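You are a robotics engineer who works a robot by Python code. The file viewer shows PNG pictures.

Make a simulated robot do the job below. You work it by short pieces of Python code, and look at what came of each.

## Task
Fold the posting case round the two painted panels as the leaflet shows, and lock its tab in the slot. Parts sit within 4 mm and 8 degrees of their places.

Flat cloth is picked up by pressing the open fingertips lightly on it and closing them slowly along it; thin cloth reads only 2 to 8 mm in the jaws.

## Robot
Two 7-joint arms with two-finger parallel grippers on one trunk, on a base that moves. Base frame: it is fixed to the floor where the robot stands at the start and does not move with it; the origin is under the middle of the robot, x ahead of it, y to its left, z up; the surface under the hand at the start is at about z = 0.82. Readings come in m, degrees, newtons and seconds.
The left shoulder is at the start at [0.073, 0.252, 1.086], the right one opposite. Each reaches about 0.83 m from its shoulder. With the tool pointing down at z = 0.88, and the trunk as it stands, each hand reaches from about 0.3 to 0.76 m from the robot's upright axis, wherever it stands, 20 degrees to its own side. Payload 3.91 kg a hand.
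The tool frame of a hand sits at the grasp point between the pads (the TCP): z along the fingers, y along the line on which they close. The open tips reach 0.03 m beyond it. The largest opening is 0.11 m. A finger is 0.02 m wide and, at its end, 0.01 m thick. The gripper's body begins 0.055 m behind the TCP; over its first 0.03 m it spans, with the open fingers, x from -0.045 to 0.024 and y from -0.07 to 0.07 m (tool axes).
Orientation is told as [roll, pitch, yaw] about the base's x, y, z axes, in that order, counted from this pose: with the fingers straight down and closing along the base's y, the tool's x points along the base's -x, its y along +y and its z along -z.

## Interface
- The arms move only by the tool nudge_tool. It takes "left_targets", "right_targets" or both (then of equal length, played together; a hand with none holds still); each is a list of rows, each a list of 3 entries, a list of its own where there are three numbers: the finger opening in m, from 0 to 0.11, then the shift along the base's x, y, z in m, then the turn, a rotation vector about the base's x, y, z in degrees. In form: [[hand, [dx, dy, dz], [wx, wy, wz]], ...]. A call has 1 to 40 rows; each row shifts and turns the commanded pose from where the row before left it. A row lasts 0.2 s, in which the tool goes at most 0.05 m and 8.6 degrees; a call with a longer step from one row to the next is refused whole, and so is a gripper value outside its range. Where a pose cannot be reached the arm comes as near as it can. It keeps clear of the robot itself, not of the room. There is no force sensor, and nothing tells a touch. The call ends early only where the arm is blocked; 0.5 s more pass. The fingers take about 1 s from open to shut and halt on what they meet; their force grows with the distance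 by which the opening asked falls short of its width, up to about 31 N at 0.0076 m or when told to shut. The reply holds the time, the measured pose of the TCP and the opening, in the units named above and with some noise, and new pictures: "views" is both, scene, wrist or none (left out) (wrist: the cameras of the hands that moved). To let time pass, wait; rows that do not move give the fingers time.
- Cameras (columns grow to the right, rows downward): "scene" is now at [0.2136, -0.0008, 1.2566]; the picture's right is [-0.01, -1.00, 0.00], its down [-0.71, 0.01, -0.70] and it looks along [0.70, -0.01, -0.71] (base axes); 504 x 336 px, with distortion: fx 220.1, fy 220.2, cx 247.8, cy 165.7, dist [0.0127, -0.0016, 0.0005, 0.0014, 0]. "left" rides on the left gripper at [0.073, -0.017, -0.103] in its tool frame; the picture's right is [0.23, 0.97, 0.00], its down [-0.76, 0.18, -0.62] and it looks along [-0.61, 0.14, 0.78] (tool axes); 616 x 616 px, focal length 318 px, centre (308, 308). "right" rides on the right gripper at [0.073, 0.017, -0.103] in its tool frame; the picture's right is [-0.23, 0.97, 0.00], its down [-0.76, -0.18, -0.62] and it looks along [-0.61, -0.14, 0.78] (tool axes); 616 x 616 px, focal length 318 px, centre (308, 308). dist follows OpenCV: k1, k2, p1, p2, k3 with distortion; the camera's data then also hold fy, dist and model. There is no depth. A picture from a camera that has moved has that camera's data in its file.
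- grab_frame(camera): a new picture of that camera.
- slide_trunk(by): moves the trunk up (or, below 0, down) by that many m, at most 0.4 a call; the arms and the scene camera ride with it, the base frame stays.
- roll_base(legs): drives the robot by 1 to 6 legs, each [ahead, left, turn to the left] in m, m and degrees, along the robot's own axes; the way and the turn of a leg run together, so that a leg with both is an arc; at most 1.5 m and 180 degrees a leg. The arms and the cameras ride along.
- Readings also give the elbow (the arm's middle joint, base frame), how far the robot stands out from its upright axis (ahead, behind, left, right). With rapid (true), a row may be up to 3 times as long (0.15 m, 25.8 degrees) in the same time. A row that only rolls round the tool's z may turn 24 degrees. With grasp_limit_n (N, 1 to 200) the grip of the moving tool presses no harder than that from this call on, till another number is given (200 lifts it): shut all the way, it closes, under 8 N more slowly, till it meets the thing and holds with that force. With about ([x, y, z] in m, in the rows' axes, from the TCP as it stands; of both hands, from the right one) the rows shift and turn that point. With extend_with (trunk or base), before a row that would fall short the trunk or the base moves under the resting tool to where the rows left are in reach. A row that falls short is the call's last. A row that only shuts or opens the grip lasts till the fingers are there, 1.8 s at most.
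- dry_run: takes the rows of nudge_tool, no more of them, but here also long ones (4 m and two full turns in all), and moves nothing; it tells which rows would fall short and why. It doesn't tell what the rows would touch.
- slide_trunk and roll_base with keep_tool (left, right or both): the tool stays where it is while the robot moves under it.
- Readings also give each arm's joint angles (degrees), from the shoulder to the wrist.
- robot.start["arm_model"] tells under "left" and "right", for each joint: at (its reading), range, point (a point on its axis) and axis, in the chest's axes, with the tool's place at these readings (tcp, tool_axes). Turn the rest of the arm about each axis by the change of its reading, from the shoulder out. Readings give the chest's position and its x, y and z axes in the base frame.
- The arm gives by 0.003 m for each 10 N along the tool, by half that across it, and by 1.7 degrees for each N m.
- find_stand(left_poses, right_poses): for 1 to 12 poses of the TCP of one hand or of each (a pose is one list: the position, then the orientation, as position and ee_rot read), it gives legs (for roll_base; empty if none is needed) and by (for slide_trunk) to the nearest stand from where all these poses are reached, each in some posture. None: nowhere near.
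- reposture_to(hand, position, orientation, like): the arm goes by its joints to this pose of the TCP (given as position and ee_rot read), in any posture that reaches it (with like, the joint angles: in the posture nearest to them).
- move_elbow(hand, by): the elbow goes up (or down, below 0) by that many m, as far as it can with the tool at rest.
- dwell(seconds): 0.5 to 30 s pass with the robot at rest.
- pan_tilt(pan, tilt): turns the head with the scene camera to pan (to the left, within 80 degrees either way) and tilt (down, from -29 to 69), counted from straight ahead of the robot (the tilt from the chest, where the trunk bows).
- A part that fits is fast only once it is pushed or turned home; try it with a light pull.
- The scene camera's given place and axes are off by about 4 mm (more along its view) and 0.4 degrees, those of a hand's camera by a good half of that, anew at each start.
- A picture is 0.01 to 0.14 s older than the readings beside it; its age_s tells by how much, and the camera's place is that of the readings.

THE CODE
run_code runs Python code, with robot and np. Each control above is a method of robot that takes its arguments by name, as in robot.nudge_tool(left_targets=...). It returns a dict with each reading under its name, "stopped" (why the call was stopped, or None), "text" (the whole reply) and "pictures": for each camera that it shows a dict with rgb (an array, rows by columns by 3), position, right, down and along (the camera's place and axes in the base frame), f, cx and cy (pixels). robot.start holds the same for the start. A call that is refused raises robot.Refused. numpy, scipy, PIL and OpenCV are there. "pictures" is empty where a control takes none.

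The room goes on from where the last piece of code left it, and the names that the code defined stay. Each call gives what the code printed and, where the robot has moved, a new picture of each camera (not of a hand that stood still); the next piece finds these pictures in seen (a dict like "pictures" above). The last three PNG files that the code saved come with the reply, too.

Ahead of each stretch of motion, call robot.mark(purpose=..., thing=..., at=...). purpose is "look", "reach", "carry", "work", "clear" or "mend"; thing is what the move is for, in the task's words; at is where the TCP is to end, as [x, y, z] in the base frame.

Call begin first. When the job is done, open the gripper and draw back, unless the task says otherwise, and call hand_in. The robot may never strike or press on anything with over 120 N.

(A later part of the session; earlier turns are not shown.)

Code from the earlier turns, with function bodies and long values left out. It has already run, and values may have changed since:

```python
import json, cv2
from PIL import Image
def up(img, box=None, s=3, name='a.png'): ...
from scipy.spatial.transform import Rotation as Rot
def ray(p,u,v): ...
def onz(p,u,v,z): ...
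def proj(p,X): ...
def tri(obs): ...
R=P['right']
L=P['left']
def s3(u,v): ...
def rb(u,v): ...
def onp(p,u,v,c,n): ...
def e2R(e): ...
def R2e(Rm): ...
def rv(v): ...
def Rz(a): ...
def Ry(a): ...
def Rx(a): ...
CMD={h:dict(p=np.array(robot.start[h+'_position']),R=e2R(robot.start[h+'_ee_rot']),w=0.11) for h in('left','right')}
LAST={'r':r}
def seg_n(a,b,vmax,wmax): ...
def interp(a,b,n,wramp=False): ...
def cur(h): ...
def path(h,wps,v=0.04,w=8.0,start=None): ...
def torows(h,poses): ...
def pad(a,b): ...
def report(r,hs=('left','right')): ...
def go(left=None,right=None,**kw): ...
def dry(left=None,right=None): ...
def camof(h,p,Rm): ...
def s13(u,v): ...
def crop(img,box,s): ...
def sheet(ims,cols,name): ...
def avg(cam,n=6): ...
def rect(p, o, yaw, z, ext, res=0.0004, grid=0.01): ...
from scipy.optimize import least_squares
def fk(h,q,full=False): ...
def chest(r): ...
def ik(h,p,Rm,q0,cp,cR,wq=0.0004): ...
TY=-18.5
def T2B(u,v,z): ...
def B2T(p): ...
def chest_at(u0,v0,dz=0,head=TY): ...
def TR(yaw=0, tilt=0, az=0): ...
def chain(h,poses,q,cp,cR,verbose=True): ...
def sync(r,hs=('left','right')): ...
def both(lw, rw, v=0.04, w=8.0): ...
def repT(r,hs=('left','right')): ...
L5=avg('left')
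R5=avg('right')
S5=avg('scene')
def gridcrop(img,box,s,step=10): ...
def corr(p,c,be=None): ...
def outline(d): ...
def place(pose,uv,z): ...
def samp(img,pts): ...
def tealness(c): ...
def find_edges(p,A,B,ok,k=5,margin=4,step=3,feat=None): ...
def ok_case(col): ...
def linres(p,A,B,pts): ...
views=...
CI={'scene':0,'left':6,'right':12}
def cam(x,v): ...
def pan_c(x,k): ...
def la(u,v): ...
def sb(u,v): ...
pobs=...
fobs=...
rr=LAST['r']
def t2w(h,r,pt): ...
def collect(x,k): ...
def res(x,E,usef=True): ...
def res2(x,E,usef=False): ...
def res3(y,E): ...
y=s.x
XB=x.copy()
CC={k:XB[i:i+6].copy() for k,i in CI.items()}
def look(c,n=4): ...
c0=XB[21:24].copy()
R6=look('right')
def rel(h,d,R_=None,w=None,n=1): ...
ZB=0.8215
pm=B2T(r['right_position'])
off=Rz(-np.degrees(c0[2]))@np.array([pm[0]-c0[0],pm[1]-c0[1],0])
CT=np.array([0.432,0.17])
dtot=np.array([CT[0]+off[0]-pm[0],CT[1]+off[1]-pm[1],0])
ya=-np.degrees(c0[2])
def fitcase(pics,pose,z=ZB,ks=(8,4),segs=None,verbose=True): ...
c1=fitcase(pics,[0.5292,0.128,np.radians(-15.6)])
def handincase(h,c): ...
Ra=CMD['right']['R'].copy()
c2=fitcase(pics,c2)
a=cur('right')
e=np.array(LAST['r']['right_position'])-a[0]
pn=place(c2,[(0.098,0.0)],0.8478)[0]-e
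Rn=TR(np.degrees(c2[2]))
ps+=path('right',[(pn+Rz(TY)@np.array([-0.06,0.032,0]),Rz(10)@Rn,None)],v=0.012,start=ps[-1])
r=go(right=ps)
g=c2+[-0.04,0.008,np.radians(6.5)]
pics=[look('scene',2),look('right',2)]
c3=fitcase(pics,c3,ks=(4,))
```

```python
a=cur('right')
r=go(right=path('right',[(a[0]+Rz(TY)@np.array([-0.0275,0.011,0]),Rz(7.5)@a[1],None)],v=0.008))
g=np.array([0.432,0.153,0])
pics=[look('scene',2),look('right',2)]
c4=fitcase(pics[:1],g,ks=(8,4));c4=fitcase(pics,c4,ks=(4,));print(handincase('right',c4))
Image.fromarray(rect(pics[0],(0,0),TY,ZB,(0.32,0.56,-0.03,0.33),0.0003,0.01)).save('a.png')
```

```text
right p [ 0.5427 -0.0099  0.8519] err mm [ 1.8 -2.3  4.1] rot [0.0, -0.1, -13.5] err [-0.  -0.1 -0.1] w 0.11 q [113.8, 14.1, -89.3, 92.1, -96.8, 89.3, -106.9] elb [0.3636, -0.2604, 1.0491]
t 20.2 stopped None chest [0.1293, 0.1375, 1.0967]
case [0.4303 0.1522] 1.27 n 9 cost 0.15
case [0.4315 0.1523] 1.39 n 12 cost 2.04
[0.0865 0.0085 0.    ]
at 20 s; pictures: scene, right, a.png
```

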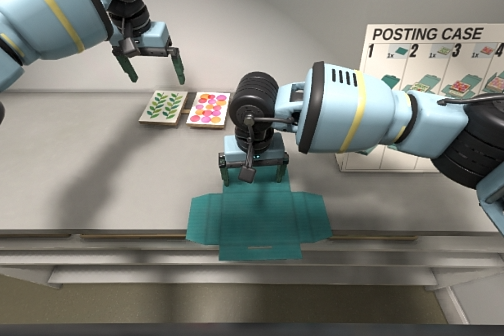

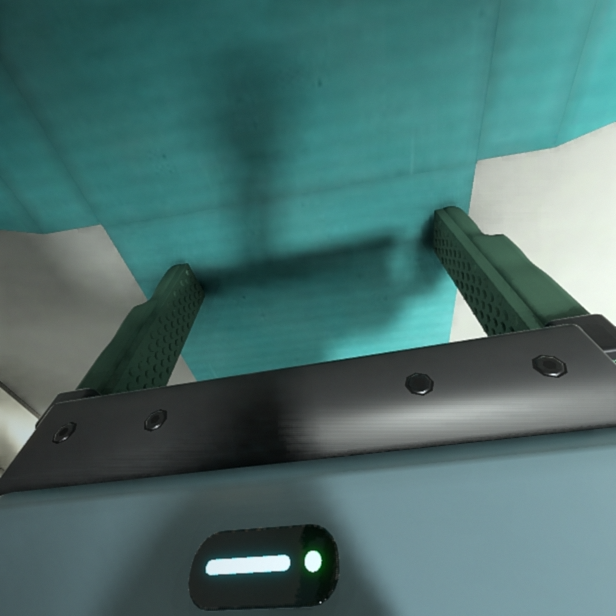

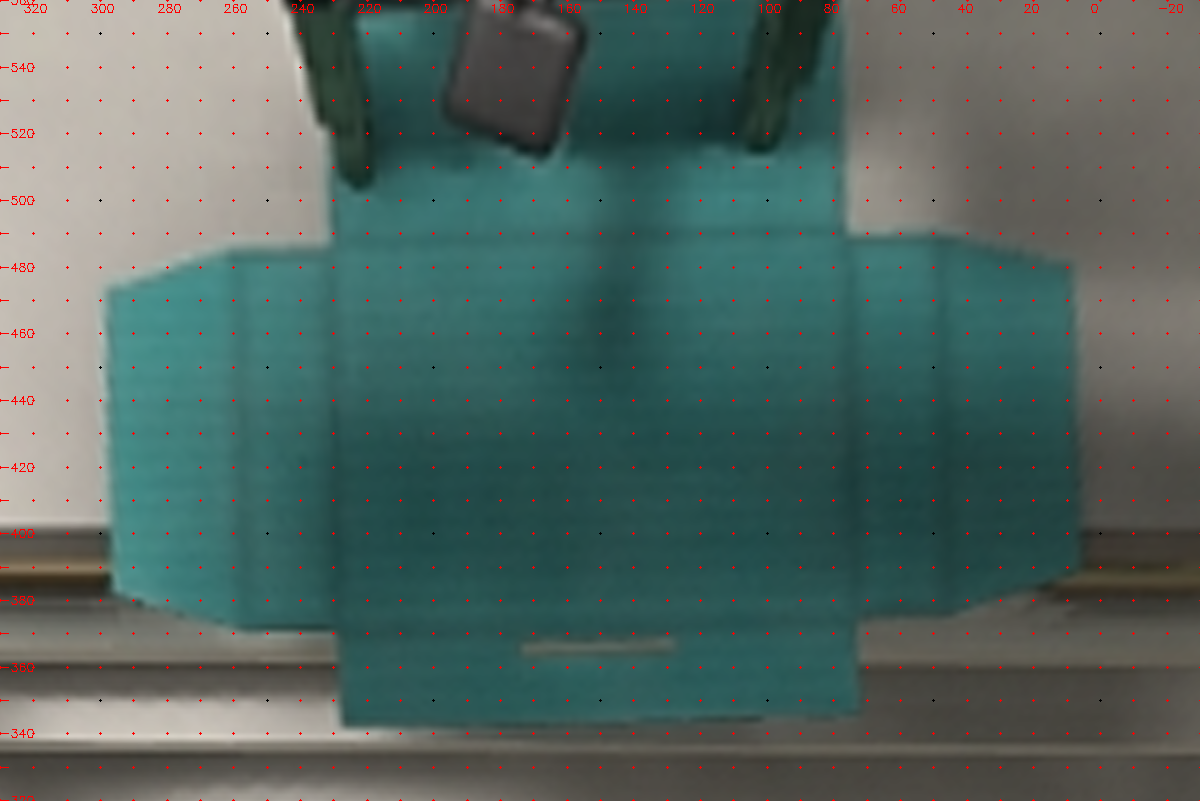

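```python
def tip2tcp(tipT,Rm): return T2B(*tipT)-0.03*Rm[:,2]
def tipT(h,r=None):
    r=r or LAST['r'];return B2T(t2w(h,r,[0,0,0.03]))
PL=XB[35:38].copy();PD=XB[38:41].copy()
yl=np.degrees(PL[2]);RgL=TR(yl,12,yl)
cp,cR=chest(LAST['r'])
print(ik('left',tip2tcp([PL[0],PL[1],0.834],RgL),RgL,LAST['r']['left_joint angles'],cp,cR))
pl=path('left',[(tip2tcp([PL[0],PL[1],0.875],RgL),RgL,0.11,0.02),(tip2tcp([PL[0],PL[1],0.853],RgL),RgL,0.11,0.011)])
a=cur('right');Rs=TR(-90,45,90)
pr=path('right',[(a[0]+[0,0,0.02],None,0.11),(T2B(0.49,0.11,0.92),TR(-15,8,90),0.06),(tip2tcp([0.40,-0.025,0.93],Rs),Rs,0.0)])
print(len(pl),len(pr));dry(*pad(pl,pr))
```

```text
(array([116.1302,  12.7971, -84.8271,  26.5937,  82.203 , -76.1238,  10.1816]), np.float64(0.0006463024087970677), np.float64(0.00015215330496632656))
7 15
every row is in reach
at 20 s; pictures: scene
```

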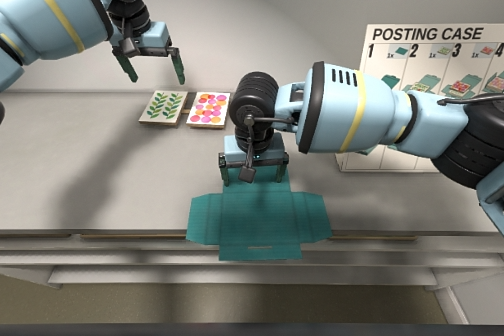

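```python
robot.mark(purpose="reach",thing="leaf panel",at=list(tip2tcp([PL[0],PL[1],0.834],RgL)))
r=go(pl,pr);print(tipT('left'),tipT('right'))
L7=look('left');R7=look('right');S7=look('scene')
def draw(p,polys,col=(255,0,0),s=2,box=None):
    box=box or (0,0,p['rgb'].shape[1],p['rgb'].shape[0])
    im=np.array(crop(p['rgb'],box,s))
    for P_ in polys:
        uv=(proj(p,P_)-np.array(box[:2])+.5)*s-.5
        cv2.polylines(im,[np.round(uv*16).astype(np.int32)],False,col,1,cv2.LINE_AA,4)
    return Image.fromarray(im)
def panpoly(pose,z,a=0.0742,b=0.0524): return place(pose,[(-a,b),(-a,-b),(a,-b),(a,b),(-a,b)],z)
def fingpoly(h,r,dz=0.0):
    w=r[h+'_width']/2
    return [np.array([t2w(h,r,[sx*0.01,s*(w+t),0.03+dz]) for sx,t in[(1,0),(-1,0),(-1,.01),(1,.01),(1,0)]]) for s in(1,-1)]
draw(L7,[panpoly(PL,0.8423),panpoly(PD,0.8423)]+fingpoly('left',r),s=2.4,box=(0,0,616,420)).save('a.png')
c5=fitcase([S7],c4,ks=(4,));c5=fitcase([R7],c4,ks=(6,4));c5=fitcase([S7,R7],c4,ks=(4,))
```

```text
left p [0.8652 0.1563 0.8816] err mm [ 0.2 -0.7 -0.7] rot [0.2, -12.3, -22.4] err [ 0.1 -0.4 -0.2] w 0.1099 q [116.9, 13.5, -82.9, 28.5, 80.3, -78.0, 11.0] elb [0.5546, 0.3131, 1.0715]
right p [ 0.3641 -0.1726  0.9518] err mm [-0.6 -1.9  0.6] rot [-0.4, 45.0, -108.8] err [ 0.1  0.3 -0. ] w 0.0 q [97.9, 79.3, -66.1, 131.2, -61.2, 60.0, -46.2] elb [0.0489, -0.4393, 1.0648]
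t 24.2 stopped None chest [0.1305, 0.1366, 1.0997]
[0.7773 0.4224 0.8523] [ 0.4    -0.0269  0.9306]
case [0.43   0.1525] 1.42 n 12 cost 0.33
case [0.4305 0.1533] 1.17 n 7 cost 0.39
case [0.4303 0.1531] 1.25 n 19 cost 0.96
at 24 s; pictures: scene, right, left, a.png
```

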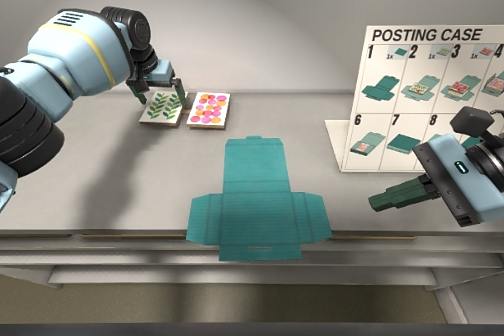

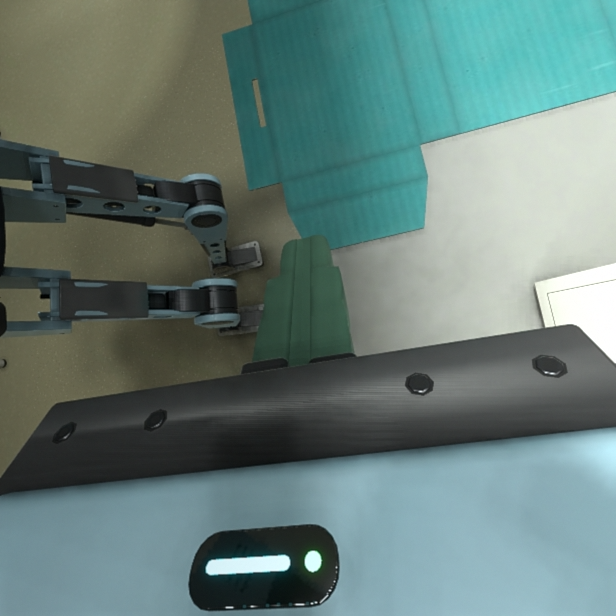

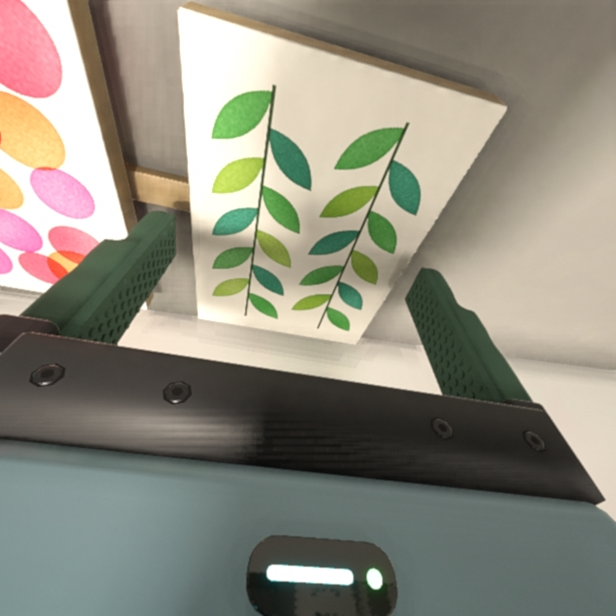

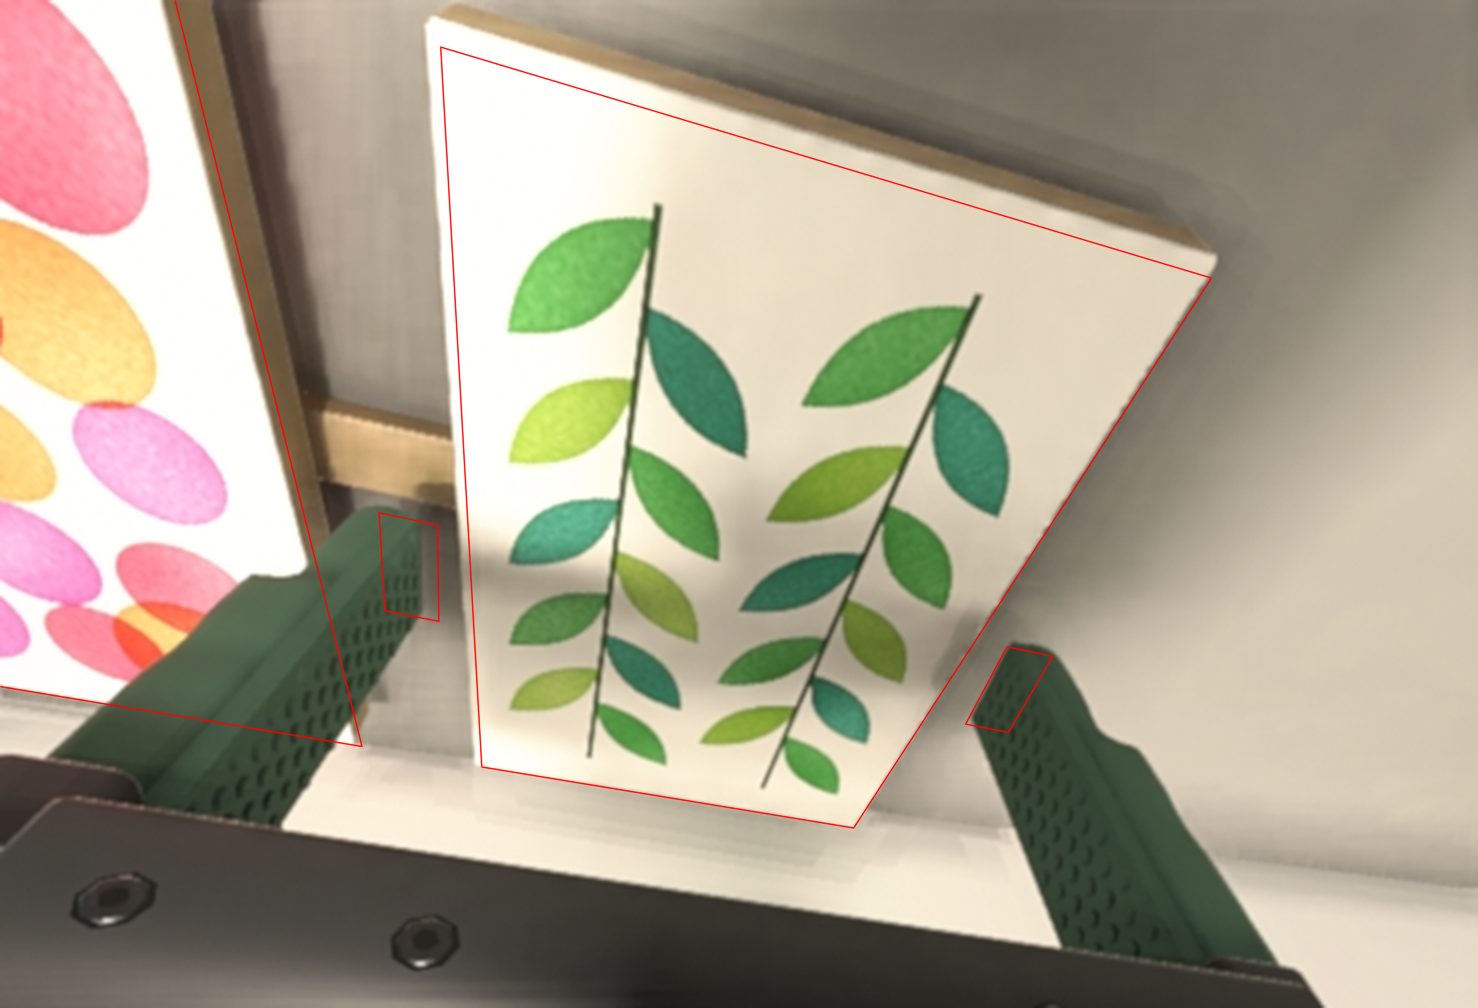

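```python
def uncorr(p,c):
    M=np.stack([p['right'],p['down'],p['along']],1)@Rot.from_rotvec(c[3:]).as_matrix().T
    q=dict(p);q.update(position=p['position']-M@c[:3],right=M[:,0],down=M[:,1],along=M[:,2]);return q
L7r=uncorr(L7,CC['left']);R6r=uncorr(R6,CC['right']);R7r=uncorr(R7,CC['right']);S7r=uncorr(S7,CC['scene'])
sheet([gridcrop(L7['rgb'],(u-15,max(v-15,0),u+15,max(v-15,0)+30),12,5) for u,v in[(180,10),(505,107),(198,317),(356,343)]]+[gridcrop(L7['rgb'],(u-20,v-20,u+20,v+20),9,5) for u,v in[(170,222),(170,252),(425,275),(410,298)]],4,'a.png')
```

```text
at 24 s; pictures: a.png
```

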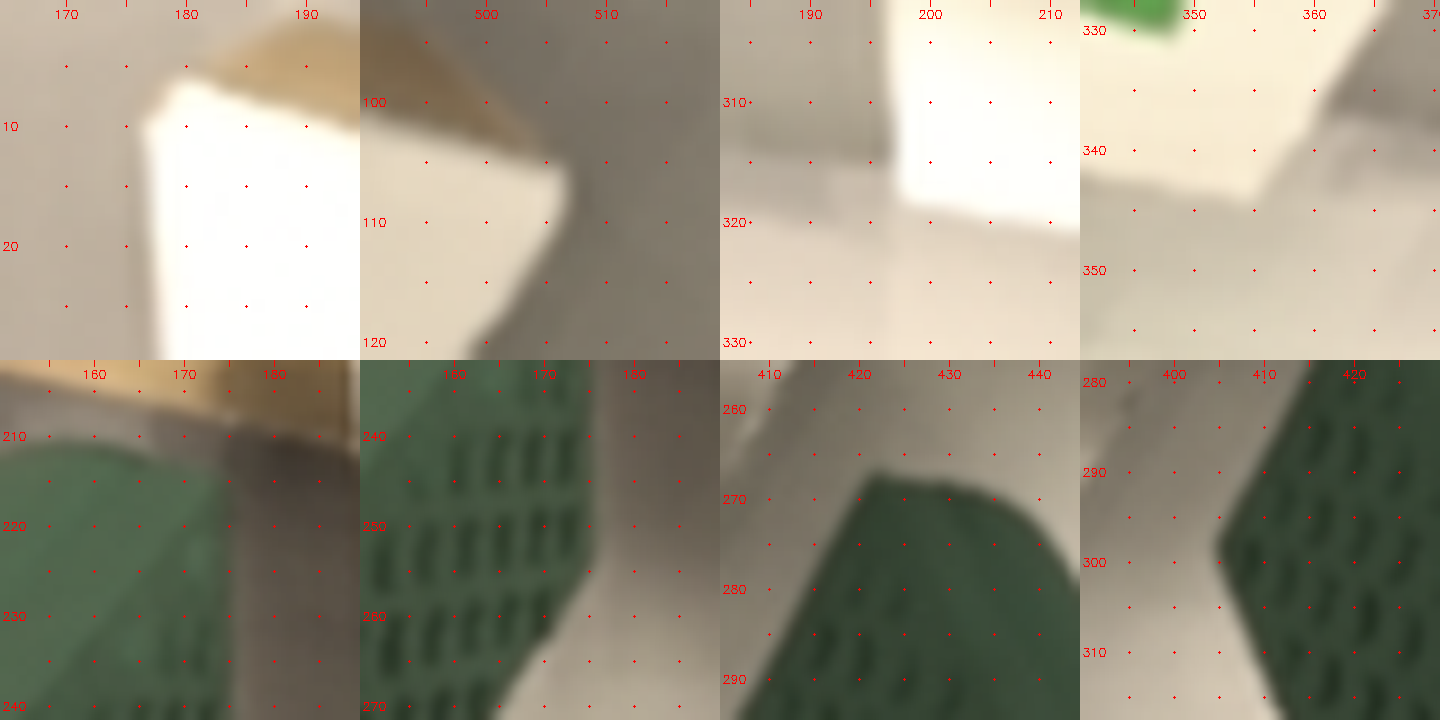

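```python
views+= [('right',R6r,0),('left',L7r,0),('right',R7r,0),('scene',S7r,0)]   # 10,11,12,13
pobs+=[(11,0,0,(508.3,106)),(11,0,1,(176.3,5.3)),(11,0,2,(197.3,318)),(11,0,3,(355,344.5))]
fobs=fobs[:3]+[('left',[0.01,-0.055,0.03],(175.3,214.3)),('left',[-0.01,-0.055,0.03],(176,254)),('left',[0.01,0.055,0.03],(421,266.7)),('left',[-0.01,0.055,0.03],(404.3,298.3))]
def collect2(y,k):
    x=y[:44];E=[];E2=[]
    for vi,v in enumerate(views):
        p=cam(x,v);pose=y[47:50] if vi>=12 else x[21:24]
        if vi==11: continue
        for si,(a,b,s) in enumerate(outline(x[25:35])):
            A,B=place(pose,[a,b],x[24]);pts=find_edges(p,A,B,ok_case,k=k,margin=3)
            if len(pts)>=2: (E2 if vi>=12 else E).append((vi,si,np.array(pts)))
    return E,E2
def res4(y,E,E2):
    x=y[:44];out=[res3(y,E),[(x[24]-0.8212)/0.0007]];sg=outline(x[25:35])
    for vi,si,pts in E2:
        out.append(linres(cam(x,views[vi]),*place(y[47:50],sg[si][:2],x[24]),pts)/(0.35*np.sqrt(len(pts))))
    return np.concatenate(out)
y=np.r_[y[:47],c5]
for k in (6,4):
    E,E2=collect2(y,k);s=least_squares(res4,y,args=(E,E2),x_scale=0.001,loss='soft_l1',f_scale=1.5);y=s.x;x=y[:44];print(s.cost)
print('cams',x[:18].reshape(3,6)*1000,'base',x[18:21]*1000,'finger',y[44:47]*1000)
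print('case',x[21:25],y[47:49],np.degrees(y[49]));print('dims',x[25:35]*1000)
print('panels',x[35:],np.degrees(x[[37,40]]))
cams=[cam(x,v) for v in views]
for vi,k,i,uv in pobs: print(vi,k,i,(proj(cams[vi],pan_c(x,k)[i])[0]-uv).round(1),end='; ')
print()
for h,pt,uv in fobs: print(h,pt,(proj(cams[7 if h=='right' else 8],t2w(h,rr,[np.sign(pt[0])*y[44],pt[1]+np.sign(pt[1])*y[45],y[46]]))[0]-uv).round(1))
sg=outline(x[25:35])
for vi in range(len(views)):
    rs=[linres(cams[vi],*place(y[47:50] if vi>=12 else x[21:24],sg[si][:2],x[24]),pts) for v_,si,pts in E+E2 if v_==vi]
    if rs: print(vi,views[vi][0],len(rs),np.round([r_.mean() for r_ in rs],1))
```

```text
149.88777027144687
131.63699542636672
cams [[ 0.0087 -1.7502 -2.6738 -6.6869 -1.116   1.4925]
 [ 1.3167 -3.9697  2.147  -6.118   7.0866 -3.8639]
 [-0.859   0.0668  3.5916 -2.3423 -0.016  -1.4027]] base [ 0.2713 -0.8164 -0.0597] finger [ 9.7278  0.7626 29.443 ]
case [ 0.557   0.1159 -0.2956  0.8204] [0.4306 0.1534] 1.4139809591596528
dims [ 77.9317  59.4018  27.6637  39.9347  11.968   28.2164  29.     121.4525  21.       1.5   ]
panels [ 0.7739  0.4221 -0.0604  0.7673  0.2887 -0.0645  0.074   0.0521  0.8436] [-3.4618 -3.6978]
8 0 0 [ 1.1 -4.8]; 8 0 1 [-1.2 -4.6]; 8 0 2 [-0.6 -1.3]; 8 0 3 [-0.8 -1.4]; 8 1 0 [0.1 0.3]; 8 1 1 [-0.9 -1.7]; 8 1 2 [0.5 0.6]; 8 1 3 [0.  0.4]; 9 0 0 [0.2 0.7]; 9 0 1 [0.4 0.4]; 9 0 2 [ 0.4 -0.1]; 9 0 3 [ 0.6 -0. ]; 9 1 0 [ 0.1 -0.4]; 9 1 1 [-0.  -0.2]; 9 1 2 [-0. -0.]; 9 1 3 [ 0.3 -0.3]; 7 1 1 [0.7 1.8]; 0 0 0 [-0.5 -0.7]; 0 0 1 [-0.4  0.2]; 0 0 2 [0.1 0.3]; 0 0 3 [-0. -0.]; 0 1 0 [-0.6 -1.7]; 0 1 1 [-0.7 -0.6]; 0 1 2 [ 0.2 -0.4]; 0 1 3 [-0.2 -0.3]; 11 0 0 [-0.3  0.4]; 11 0 1 [0.5 0.9]; 11 0 2 [0.8 0.1]; 11 0 3 [ 0.1 -0.6]; 
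right [0.01, -0.035, 0.03] [ 1.8 -0.2]
right [-0.01, -0.035, 0.03] [1.9 0.1]
right [0.01, 0.035, 0.03] [1.3 0.9]
left [0.01, -0.055, 0.03] [-1.1 -1.1]
left [-0.01, -0.055, 0.03] [-0.8 -0.5]
left [0.01, 0.055, 0.03] [-0.2 -0.3]
left [-0.01, 0.055, 0.03] [-0.8  0.3]
0 scene 17 [ 0.1 -0.1  0.   0.3 -0.  -0.2 -0.  -0.2 -0.1  0.  -0.1 -0.1  0.1  0.2  0.1  0.1  0. ]
1 scene 18 [-0.  -0.1 -0.   0.2 -0.1 -0.2 -0.1  0.1 -0.   0.1  0.3 -0.   0.2  0.2  0.3  0.3  0.2  0.2]
2 right 13 [ 0.1 -0.8  0.1 -0.4 -0.1 -0.1 -0.1 -0.1 -0.  -0.3 -0.1  0.  -0.1]
3 left 16 [-0.   0.8  0.1  0.   0.3  0.1  0.1 -0.4 -0.   0.2 -0.   0.  -0.3 -0.2 -0.1 -0.9]
4 right 6 [-0.2  0.1  0.5 -0.2 -0.1  0.3]
5 scene 18 [-0.2 -0.1  0.  -0.1 -0.1 -0.   0.  -0.1  0.1  0.2 -0.1  0.5  0.1 -0.1 -0.1  0.1 -0.2 -0.1]
6 left 14 [-0.3  0.8 -0.2 -0.2  0.4 -0.  -0.1  0.2  0.2  0.5  0.   0.   0.3  0.3]
7 right 15 [ 0.1  0.9 -0.1  0.2  0.1  0.4  0.4 -0.1  0.8  0.1  0.1  0.6 -0.4 -0.5  0.4]
9 scene 17 [-0.2 -0.1  0.  -0.1 -0.1 -0.1  0.1 -0.1  0.1  0.1 -0.1  0.4  0.1 -0.1 -0.1  0.1 -0.2]
10 right 7 [-1.2 -0.3 -2.4 -0.8 -0.1 -0.3 -0. ]
12 right 6 [-0.  -0.4  0.  -0.3 -0.   0. ]
13 scene 12 [ 0.1 -0.4  0.1 -0.  -0.1  0.1  0.1  0.4  0.2  0.1  0.   0.2]
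at 24 s; pictures: none, as the robot has not moved
```

```python
XB=x.copy();YB=y.copy();CC={k:XB[i:i+6].copy() for k,i in CI.items()}
def pan6(q,a,b):
    Rm=Rot.from_euler('xyz',q[3:6]).as_matrix()
    return (np.array([(-a,b,0),(-a,-b,0),(a,-b,0),(a,b,0)])@Rm.T+q[:3])@Rz(TY).T
def f(z_):
    return np.concatenate([proj(cams[vi],pan6(z_[6*k:6*k+6],z_[12],z_[13])[i])[0]-uv for vi,k,i,uv in pobs])
s=least_squares(f,np.r_[0.775,0.422,0.843,0,0,-0.06,0.767,0.289,0.843,0,0,-0.06,0.074,0.052],x_scale=0.001);z_=s.x
print(z_[:3],np.degrees(z_[3:6]),z_[6:9],np.degrees(z_[9:12]),z_[12:]);print(s.fun.round(1))
for nm,p,uv in [('batten',cams[8],[(224,166.5),(262,176),(222,185),(259,194)]),('b2',cams[11],[(130,165),(187,183),(134,200),(188,210)])]:
    print(nm,[B2T(onz(p,*q,0.831)).round(4).tolist() for q in uv])
sheet([gridcrop(S5['rgb'],(130,82,240,137),12,5),gridcrop(S7['rgb'],(130,82,240,137),12,5)],1,'b.png')
```

```text
[0.7734 0.422  0.845 ] [-0.1593 -0.0761 -3.5587] [0.7671 0.2885 0.8429] [-0.4742 -0.6312 -3.6528] [0.0734 0.0519]
[ 1.2 -4.  -0.9 -3.8 -0.6 -1.  -0.7 -1.2 -0.2 -0.1  0.9 -0.8  0.1  0.3 -0.4 -0.5  0.1  0.3  0.2  0.   0.2 -0.3  0.5 -0.2  0.5  0.1  0.1  0.  -0.1 -0.1  0.4
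 -0.1 -0.   1.6 -0.5 -1.  -0.5 -0.1 -0.1  0.1 -0.1 -0.2 -0.3 -1.2 -0.6 -0.4  0.1 -0.4 -0.1 -0.1  0.1  2.   0.1  1.9  0.2  1.1  0.1  0.2]
batten [[0.7603, 0.3413, 0.831], [0.7621, 0.3688, 0.831], [0.7749, 0.3395, 0.831], [0.7769, 0.3675, 0.831]]
b2 [[0.7551, 0.3423, 0.831], [0.759, 0.366, 0.831], [0.7729, 0.3396, 0.831], [0.7735, 0.3646, 0.831]]
at 24 s; pictures: b.png
```

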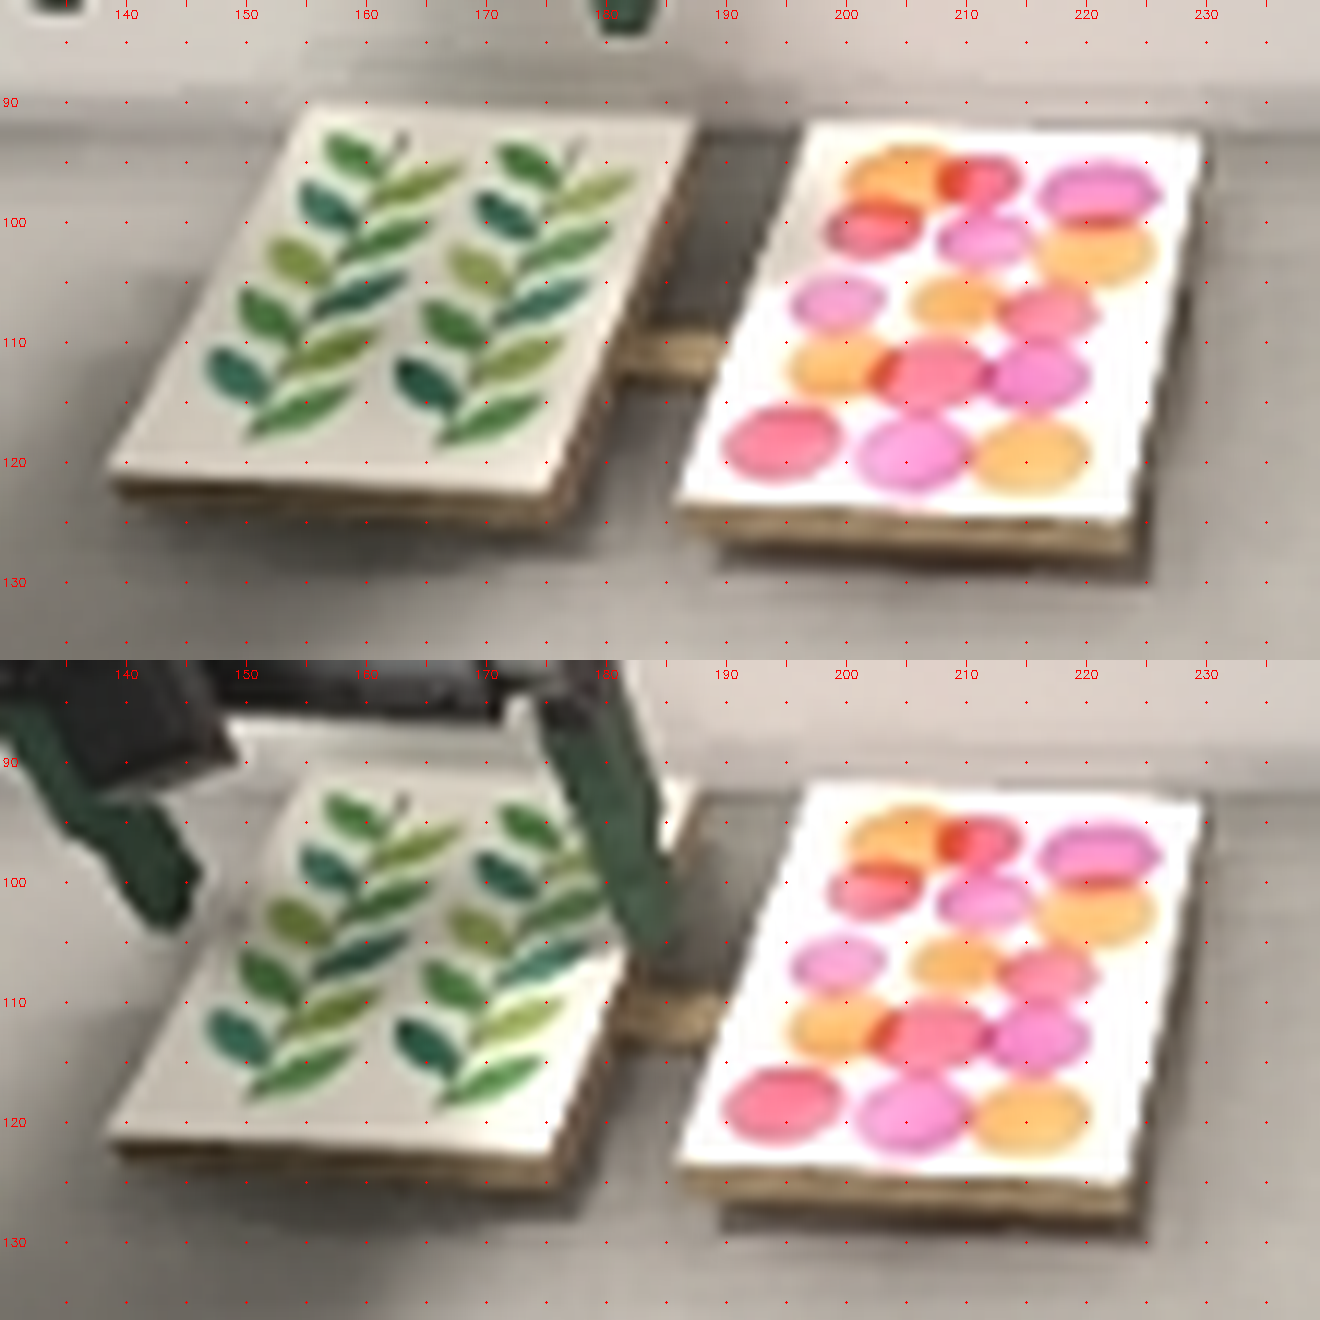

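```python
PA,PB=0.0740,0.0521
def fitpanel(p,uvs,z,free=False):
    def f(q):
        C=place(q[:3],[(-PA,PB),(-PA,-PB),(PA,-PB),(PA,PB)],q[3] if free else z)
        return np.concatenate([proj(p,C[i])[0]-uv for i,uv in uvs.items()])
    X=np.mean([B2T(onz(p,*uv,z)) for uv in uvs.values()],0)
    best=None
    for y0 in (0,-1.57):
        s=least_squares(f,[X[0],X[1],y0]+([z] if free else []),x_scale=0.001)
        if best is None or s.cost<best.cost: best=s
    print('panel',best.x[:2],np.degrees(best.x[2]).round(2),best.x[3:],best.fun.round(1));return best.x
L7=corr(L7r,CC['left'])
uv7={0:(508.3,106),1:(176.3,5.3),2:(197.3,318),3:(355,344.5)}
PL=fitpanel(L7,uv7,0.8436);fitpanel(L7,uv7,0.8436,True)
def inpose(c,XT): return Rz(-np.degrees(c[2]))@np.array([XT[0]-c[0],XT[1]-c[1],XT[2]])
r=LAST['r'];tp=t2w('left',r,[0,0,0.0295]);tz=e2R(r['left_ee_rot'])[:,2]
for h,pt,uv in fobs[3:]: print(pt,inpose(PL,B2T(onp(L7,*uv,tp,tz))))
print('tip',inpose(PL,tipT('left')))
```

```text
panel [0.7738 0.4219] -3.51 [] [-0.5  0.   0.3 -0.1  0.5 -0.2 -0.2 -0.8]
panel [0.7738 0.4219] -3.52 [0.8439] [ 0.   0.2 -0.1 -0.1  0.4  0.2 -0.1 -0.4]
[0.01, -0.055, 0.03] [-0.008  -0.0565  0.8502]
[-0.01, -0.055, 0.03] [ 0.0109 -0.0567  0.8543]
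[0.01, 0.055, 0.03] [-0.0078  0.0557  0.8505]
[-0.01, 0.055, 0.03] [0.011  0.0557 0.8546]
tip [0.0034 0.0007 0.8523]
at 24 s; pictures: none, as the robot has not moved
```

```python
robot.mark(purpose="reach",thing="leaf panel",at=list(CMD['left']['p']+[0,0,-0.017]))
r=go(left=rel('left',[-0.002,0.0002,-0.0168],n=3));print(inpose(PL,tipT('left')))
r=go(left=rel('left',[0,0,0],w=0.09),grasp_limit_n=20);print(inpose(PL,tipT('left')))
L8=look('left')
draw(L8,[panpoly(PL,0.8438,PA,PB)]+fingpoly('left',r),s=2.4,box=(0,0,616,420)).save('a.png')
```

```text
left p [0.8636 0.1571 0.8653] err mm [ 0.4 -0.7 -0.2] rot [0.3, -12.3, -22.4] err [ 0.2 -0.4 -0.2] w 0.1099 q [115.4, 13.8, -82.8, 29.4, 79.7, -76.7, 11.6] elb [0.5546, 0.3159, 1.0638]
t 25.1 stopped None chest [0.1306, 0.1365, 1.0996]
[0.0017 0.0009 0.836 ]
left p [0.8637 0.1575 0.8656] err mm [ 0.5 -0.3  0.1] rot [0.3, -12.3, -22.4] err [ 0.2 -0.4 -0.2] w 0.1044 q [115.4, 13.9, -82.8, 29.4, 79.7, -76.7, 11.6] elb [0.5541, 0.3173, 1.0633]
t 25.9 stopped None chest [0.1305, 0.1366, 1.0997]
[0.0016 0.0013 0.8363]
at 26 s; pictures: scene, left, a.png
```

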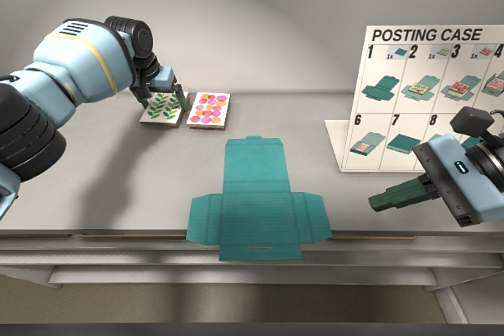

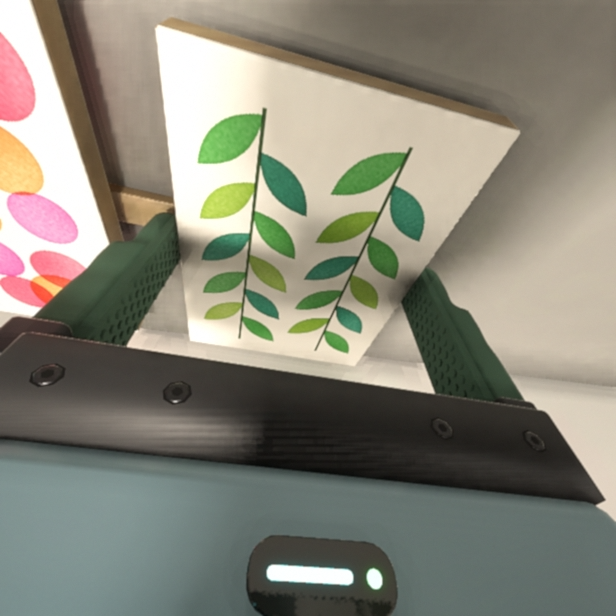

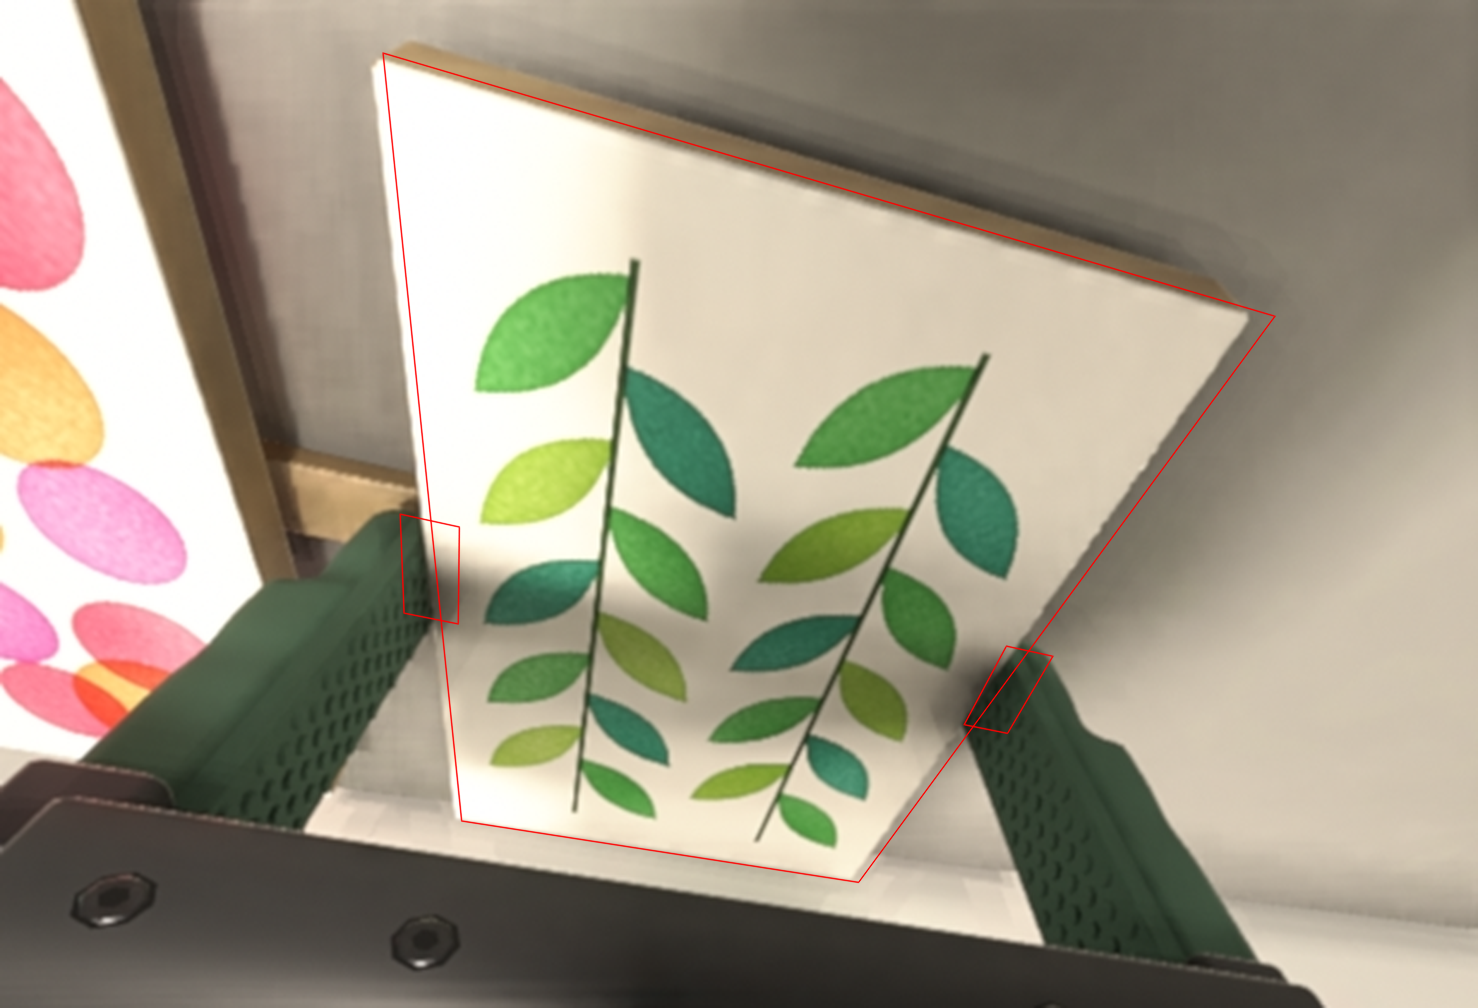

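```python
def camintool(p,r,h):
    Rm=e2R(r[h+'_ee_rot']);M=np.stack([p['right'],p['down'],p['along']],1)
    return Rm.T@(np.array(p['position'])-np.array(r[h+'_position']))*1000,(Rm.T@M)[:,2],(Rm.T@M)[:,0]
g=robot.grab_frame(camera='left');print(g.keys());print(g['text'])
print(camintool(g['pictures']['left'],LAST['r'],'left'))
print(camintool(L5,rr,'left'));print(camintool(L,robot.start,'left'))
print(camintool(R5,rr,'right'));print(camintool(R,robot.start,'right'))
```

```text
dict_keys(['stopped', 'text', 'taken', 'pictures'])
taken
(array([  72.6144,  -18.1877, -102.0049]), array([-0.6057,  0.1408,  0.7832]), array([0.2277, 0.9738, 0.0012]))
(array([  71.3629,  -15.4367, -102.3947]), array([-0.6072,  0.1427,  0.7817]), array([ 0.2262,  0.9741, -0.0021]))
(array([  72.9,  -17.3, -103.5]), array([-0.6059,  0.1427,  0.7827]), array([ 0.2272,  0.9738, -0.0017]))
(array([  73.483 ,   16.8155, -102.2312]), array([-0.6065, -0.1399,  0.7826]), array([-0.2251,  0.9743, -0.0002]))
(array([  73.9,   17.9, -103.9]), array([-0.607 , -0.14  ,  0.7823]), array([-0.2267,  0.9739, -0.0015]))
at 26 s; pictures: none, as the robot has not moved
```

```python
def ortho(M):
    U_,_,Vt=np.linalg.svd(M);return U_@Vt
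REL={}
for h,p in(('left',L),('right',R)):
    Rm=e2R(robot.start[h+'_ee_rot']);M=ortho(np.stack([p['right'],p['down'],p['along']],1))
    REL[h]=(Rm.T@(np.array(p['position'])-np.array(robot.start[h+'_position'])),Rm.T@M)
def toolof(h,p):
    M=ortho(np.stack([p['right'],p['down'],p['along']],1));Rm=M@REL[h][1].T
    return np.array(p['position'])-Rm@REL[h][0],Rm
def now(h): return toolof(h,robot.grab_frame(camera=h)['pictures'][h])
for i in range(4):
    p_,R_=now('left');print(p_,R2e(R_))
print(LAST['r']['left_position'],LAST['r']['left_ee_rot'])
TL={'left':toolof('left',L5),'right':toolof('right',R5)}
def res3(y,E):
    x=y[:44];out=[res2(x,E)];cams=[cam(x,views[7]),cam(x,views[8])]
    for h,pt,uv in fobs:
        q=np.array([np.sign(pt[0])*y[44],pt[1]+np.sign(pt[1])*y[45],y[46]])
        out.append((proj(cams[0 if h=='right' else 1],TL[h][0]+TL[h][1]@q)[0]-uv)/1.0)
    out.append([(y[44]-0.01)/0.0005,(y[46]-0.03)/0.001])
    return np.concatenate(out)
s=least_squares(res4,YB,args=(E,E2),x_scale=0.001,loss='soft_l1',f_scale=1.5);y=s.x;x=y[:44];print(s.cost)
print('cams',x[:18].reshape(3,6)*1000,'base',x[18:21]*1000,'finger',y[44:47]*1000)
print('case',x[21:25],y[47:49],np.degrees(y[49]));print('dims',x[25:35]*1000)
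print('panels',x[35:],np.degrees(x[[37,40]]))
```

```text
[0.8638 0.1562 0.8641] [  0.1243 -12.294  -22.368 ]
[0.8638 0.1562 0.8641] [  0.1243 -12.294  -22.368 ]
[0.8638 0.1562 0.8641] [  0.1243 -12.294  -22.368 ]
[0.8638 0.1562 0.8641] [  0.1243 -12.294  -22.368 ]
[0.8637, 0.1575, 0.8656] [0.3, -12.3, -22.4]
116.74994715407124
cams [[ 0.1725 -1.0708 -2.8464 -5.7012 -1.425   1.6245]
 [ 3.2268 -2.4856  2.9146 -2.9838  3.0494 -2.8932]
 [-1.3992 -0.1233  3.3232 -2.2968  0.7746 -0.5803]] base [ 0.2617 -0.6833 -0.0356] finger [ 9.7587  1.3435 29.6632]
case [ 0.5566  0.1159 -0.2959  0.8206] [0.4304 0.1535] 1.4475520299493845
dims [ 77.9286  59.3743  27.6763  39.8717  11.9576  28.2016  29.     121.485   21.       1.5   ]
panels [ 0.7755  0.4236 -0.0641  0.7683  0.2893 -0.067   0.0744  0.0525  0.843 ] [-3.6721 -3.8395]
at 26 s; pictures: none, as the robot has not moved
```

```python
XB=x.copy();YB=y.copy();CC={k:XB[i:i+6].copy() for k,i in CI.items()}
PA,PB=0.0743,0.0524
def ok_pan(col):
    a,b=col[:3].mean(0),col[-3:].mean(0)
    if a.sum()<b.sum(): a,b=b,a
    return a.min()>120 and (a.max()-a.min())<0.2*a.max() and a.sum()-b.sum()>45
def fitpan6(p,q,ks=(10,5,3),fix=None,verbose=True):
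    q=np.array(q,float);q0=q.copy()
    for k in ks:
        C=pan6(q,PA,PB);E_=[]
        for i in range(4):
            pts=find_edges(p,C[i],C[(i+1)%4],ok_pan,k=k,margin=8,feat=lambda c:c.sum(1))
            if len(pts)>4:E_.append((i,np.array(pts)))
        def f(q):
            C=pan6(q,PA,PB);o=[linres(p,C[i],C[(i+1)%4],pts) for i,pts in E_]
            o.append((q-q0)*(fix if fix is not None else np.array([0,0,1,1,1,0])))
            return np.concatenate(o)
        s=least_squares(f,q,x_scale=0.001,loss='soft_l1',f_scale=0.3);q=s.x
    if verbose: print('pan',q[:3],np.degrees(q[3:]).round(2),[len(e[1]) for e in E_],'medres',np.median(np.abs(s.fun)).round(2))
    return q
L8=look('left')
q8=fitpan6(L8,[0.7755,0.422,0.843,0,0,-0.064])
tp8,tR8=toolof('left',robot.grab_frame(camera='left')['pictures']['left'])
def inhand(q,tp,tR): return tR.T@(T2B(*q[:3])-tp), tR.T@Rz(TY)@Rot.from_euler('xyz',q[3:]).as_matrix()
ph,Rh=inhand(q8,tp8,tR8);print(ph)
CS=np.array([0.4304,0.1533,np.radians(1.35)])
def hand_for(cT,yaw,ph,Rh):
    Rp=Rz(TY+yaw);Rt=Rp@Rh.T;return T2B(*cT)-Rt@ph,Rt
pt_,Rt_=hand_for([CS[0],CS[1],ZB+0.012+0.012],np.degrees(CS[2])-90,ph,Rh)
a=cur('left')
mid=interp((a[0]+[0,0,0.05],a[1],0),(pt_+[0,0,0.045],Rt_,0),12)
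ps=path('left',[(a[0]+[0,0,0.012],None,None),(a[0]+Rz(TY)@np.array([-0.005,0,0.035]),None,None)])+[(m[0],m[1],a[2]) for m in mid]
ps+=path('left',[(pt_+[0,0,0.015],None,None),(pt_,None,None)],start=ps[-1])
print(R2e(Rt_),B2T(pt_));dry(left=ps)
```

```text
pan [0.7761 0.4217 0.8423] [-0.18  0.02 -3.74] [123, 92, 51, 76] medres 0.16
[-0.0017 -0.0002  0.0227]
[   0.3075  -12.3183 -107.3141] [0.4303 0.1598 0.8673]
every row is in reach
at 26 s; pictures: scene
```

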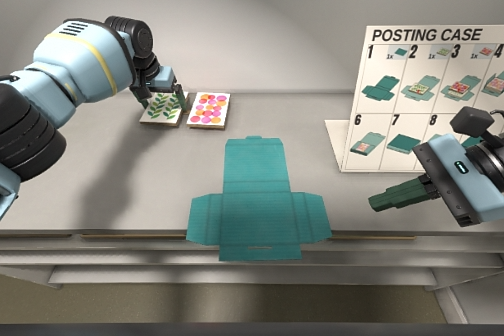

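```python
robot.mark(purpose="carry",thing="leaf panel",at=list(pt_-[0,0,0.012]))
r=go(left=ps)
L9=look('left');R9=look('right');S9=look('scene')
tp9,tR9=now('left');print(B2T(tp9),repT(r,['left']))
def q_from_hand(tp,tR,ph,Rh): return np.r_[B2T(tp+tR@ph),Rot.from_matrix(Rz(-TY)@tR@Rh).as_euler('xyz')]
q9=q_from_hand(tp9,tR9,ph,Rh);print(q9[:3],np.degrees(q9[3:]))
for p in (L9,R9,S9):
    fitpan6(p,q9,ks=(6,3),fix=np.array([0,0,3000,300,300,0]));fitcase([p],CS,z=0.821,ks=(6,4))
def casepoly(c,z=0.821):
    out=[place(c,[a,b],z) for a,b,s_ in outline(XB[25:35])];a,b=XB[25:27]
    return out+[place(c,[(-b,a),(-b,-a),(b,-a),(b,a),(-b,a)],z)]
C_=pan6(q9,PA,PB)
draw(L9,casepoly(CS)+[np.vstack([C_,C_[:1]])],s=2.4,box=(0,0,616,420)).save('a.png')
```

```text
left p [0.4575 0.0145 0.8661] err mm [-1.3 -0.5 -1.2] rot [0.5, -12.2, -107.3] err [ 0.1 -0.2  0.1] w 0.1044 q [113.5, 19.5, -88.7, 113.4, 81.8, -79.5, 4.9] elb [0.5585, 0.3483, 1.0456]
t 29.5 stopped None chest [0.1305, 0.1374, 1.0975]
left T [0.4293 0.1589 0.8661] cmdT [0.4303 0.1598 0.8673]
[0.4307 0.1598 0.8656] None
[0.4308 0.1533 0.8438] [  0.1244  -0.0423 -88.7048]
pan [0.4308 0.1534 0.8439] [  0.22  -0.12 -88.67] [104, 77, 51, 82] medres 0.08
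case [0.431  0.1543] 1.82 n 7 cost 0.37
pan [0.4303 0.1528 0.8448] [  0.38  -0.05 -88.94] [24, 43, 34] medres 0.06
case [0.4304 0.1535] 1.31 n 4 cost 0.05
pan [0.43   0.1525 0.8438] [  0.12  -0.04 -88.8 ] [10, 11] medres 0.07
case [0.4301 0.1529] 1.53 n 7 cost 0.12
at 30 s; pictures: scene, left, a.png
```

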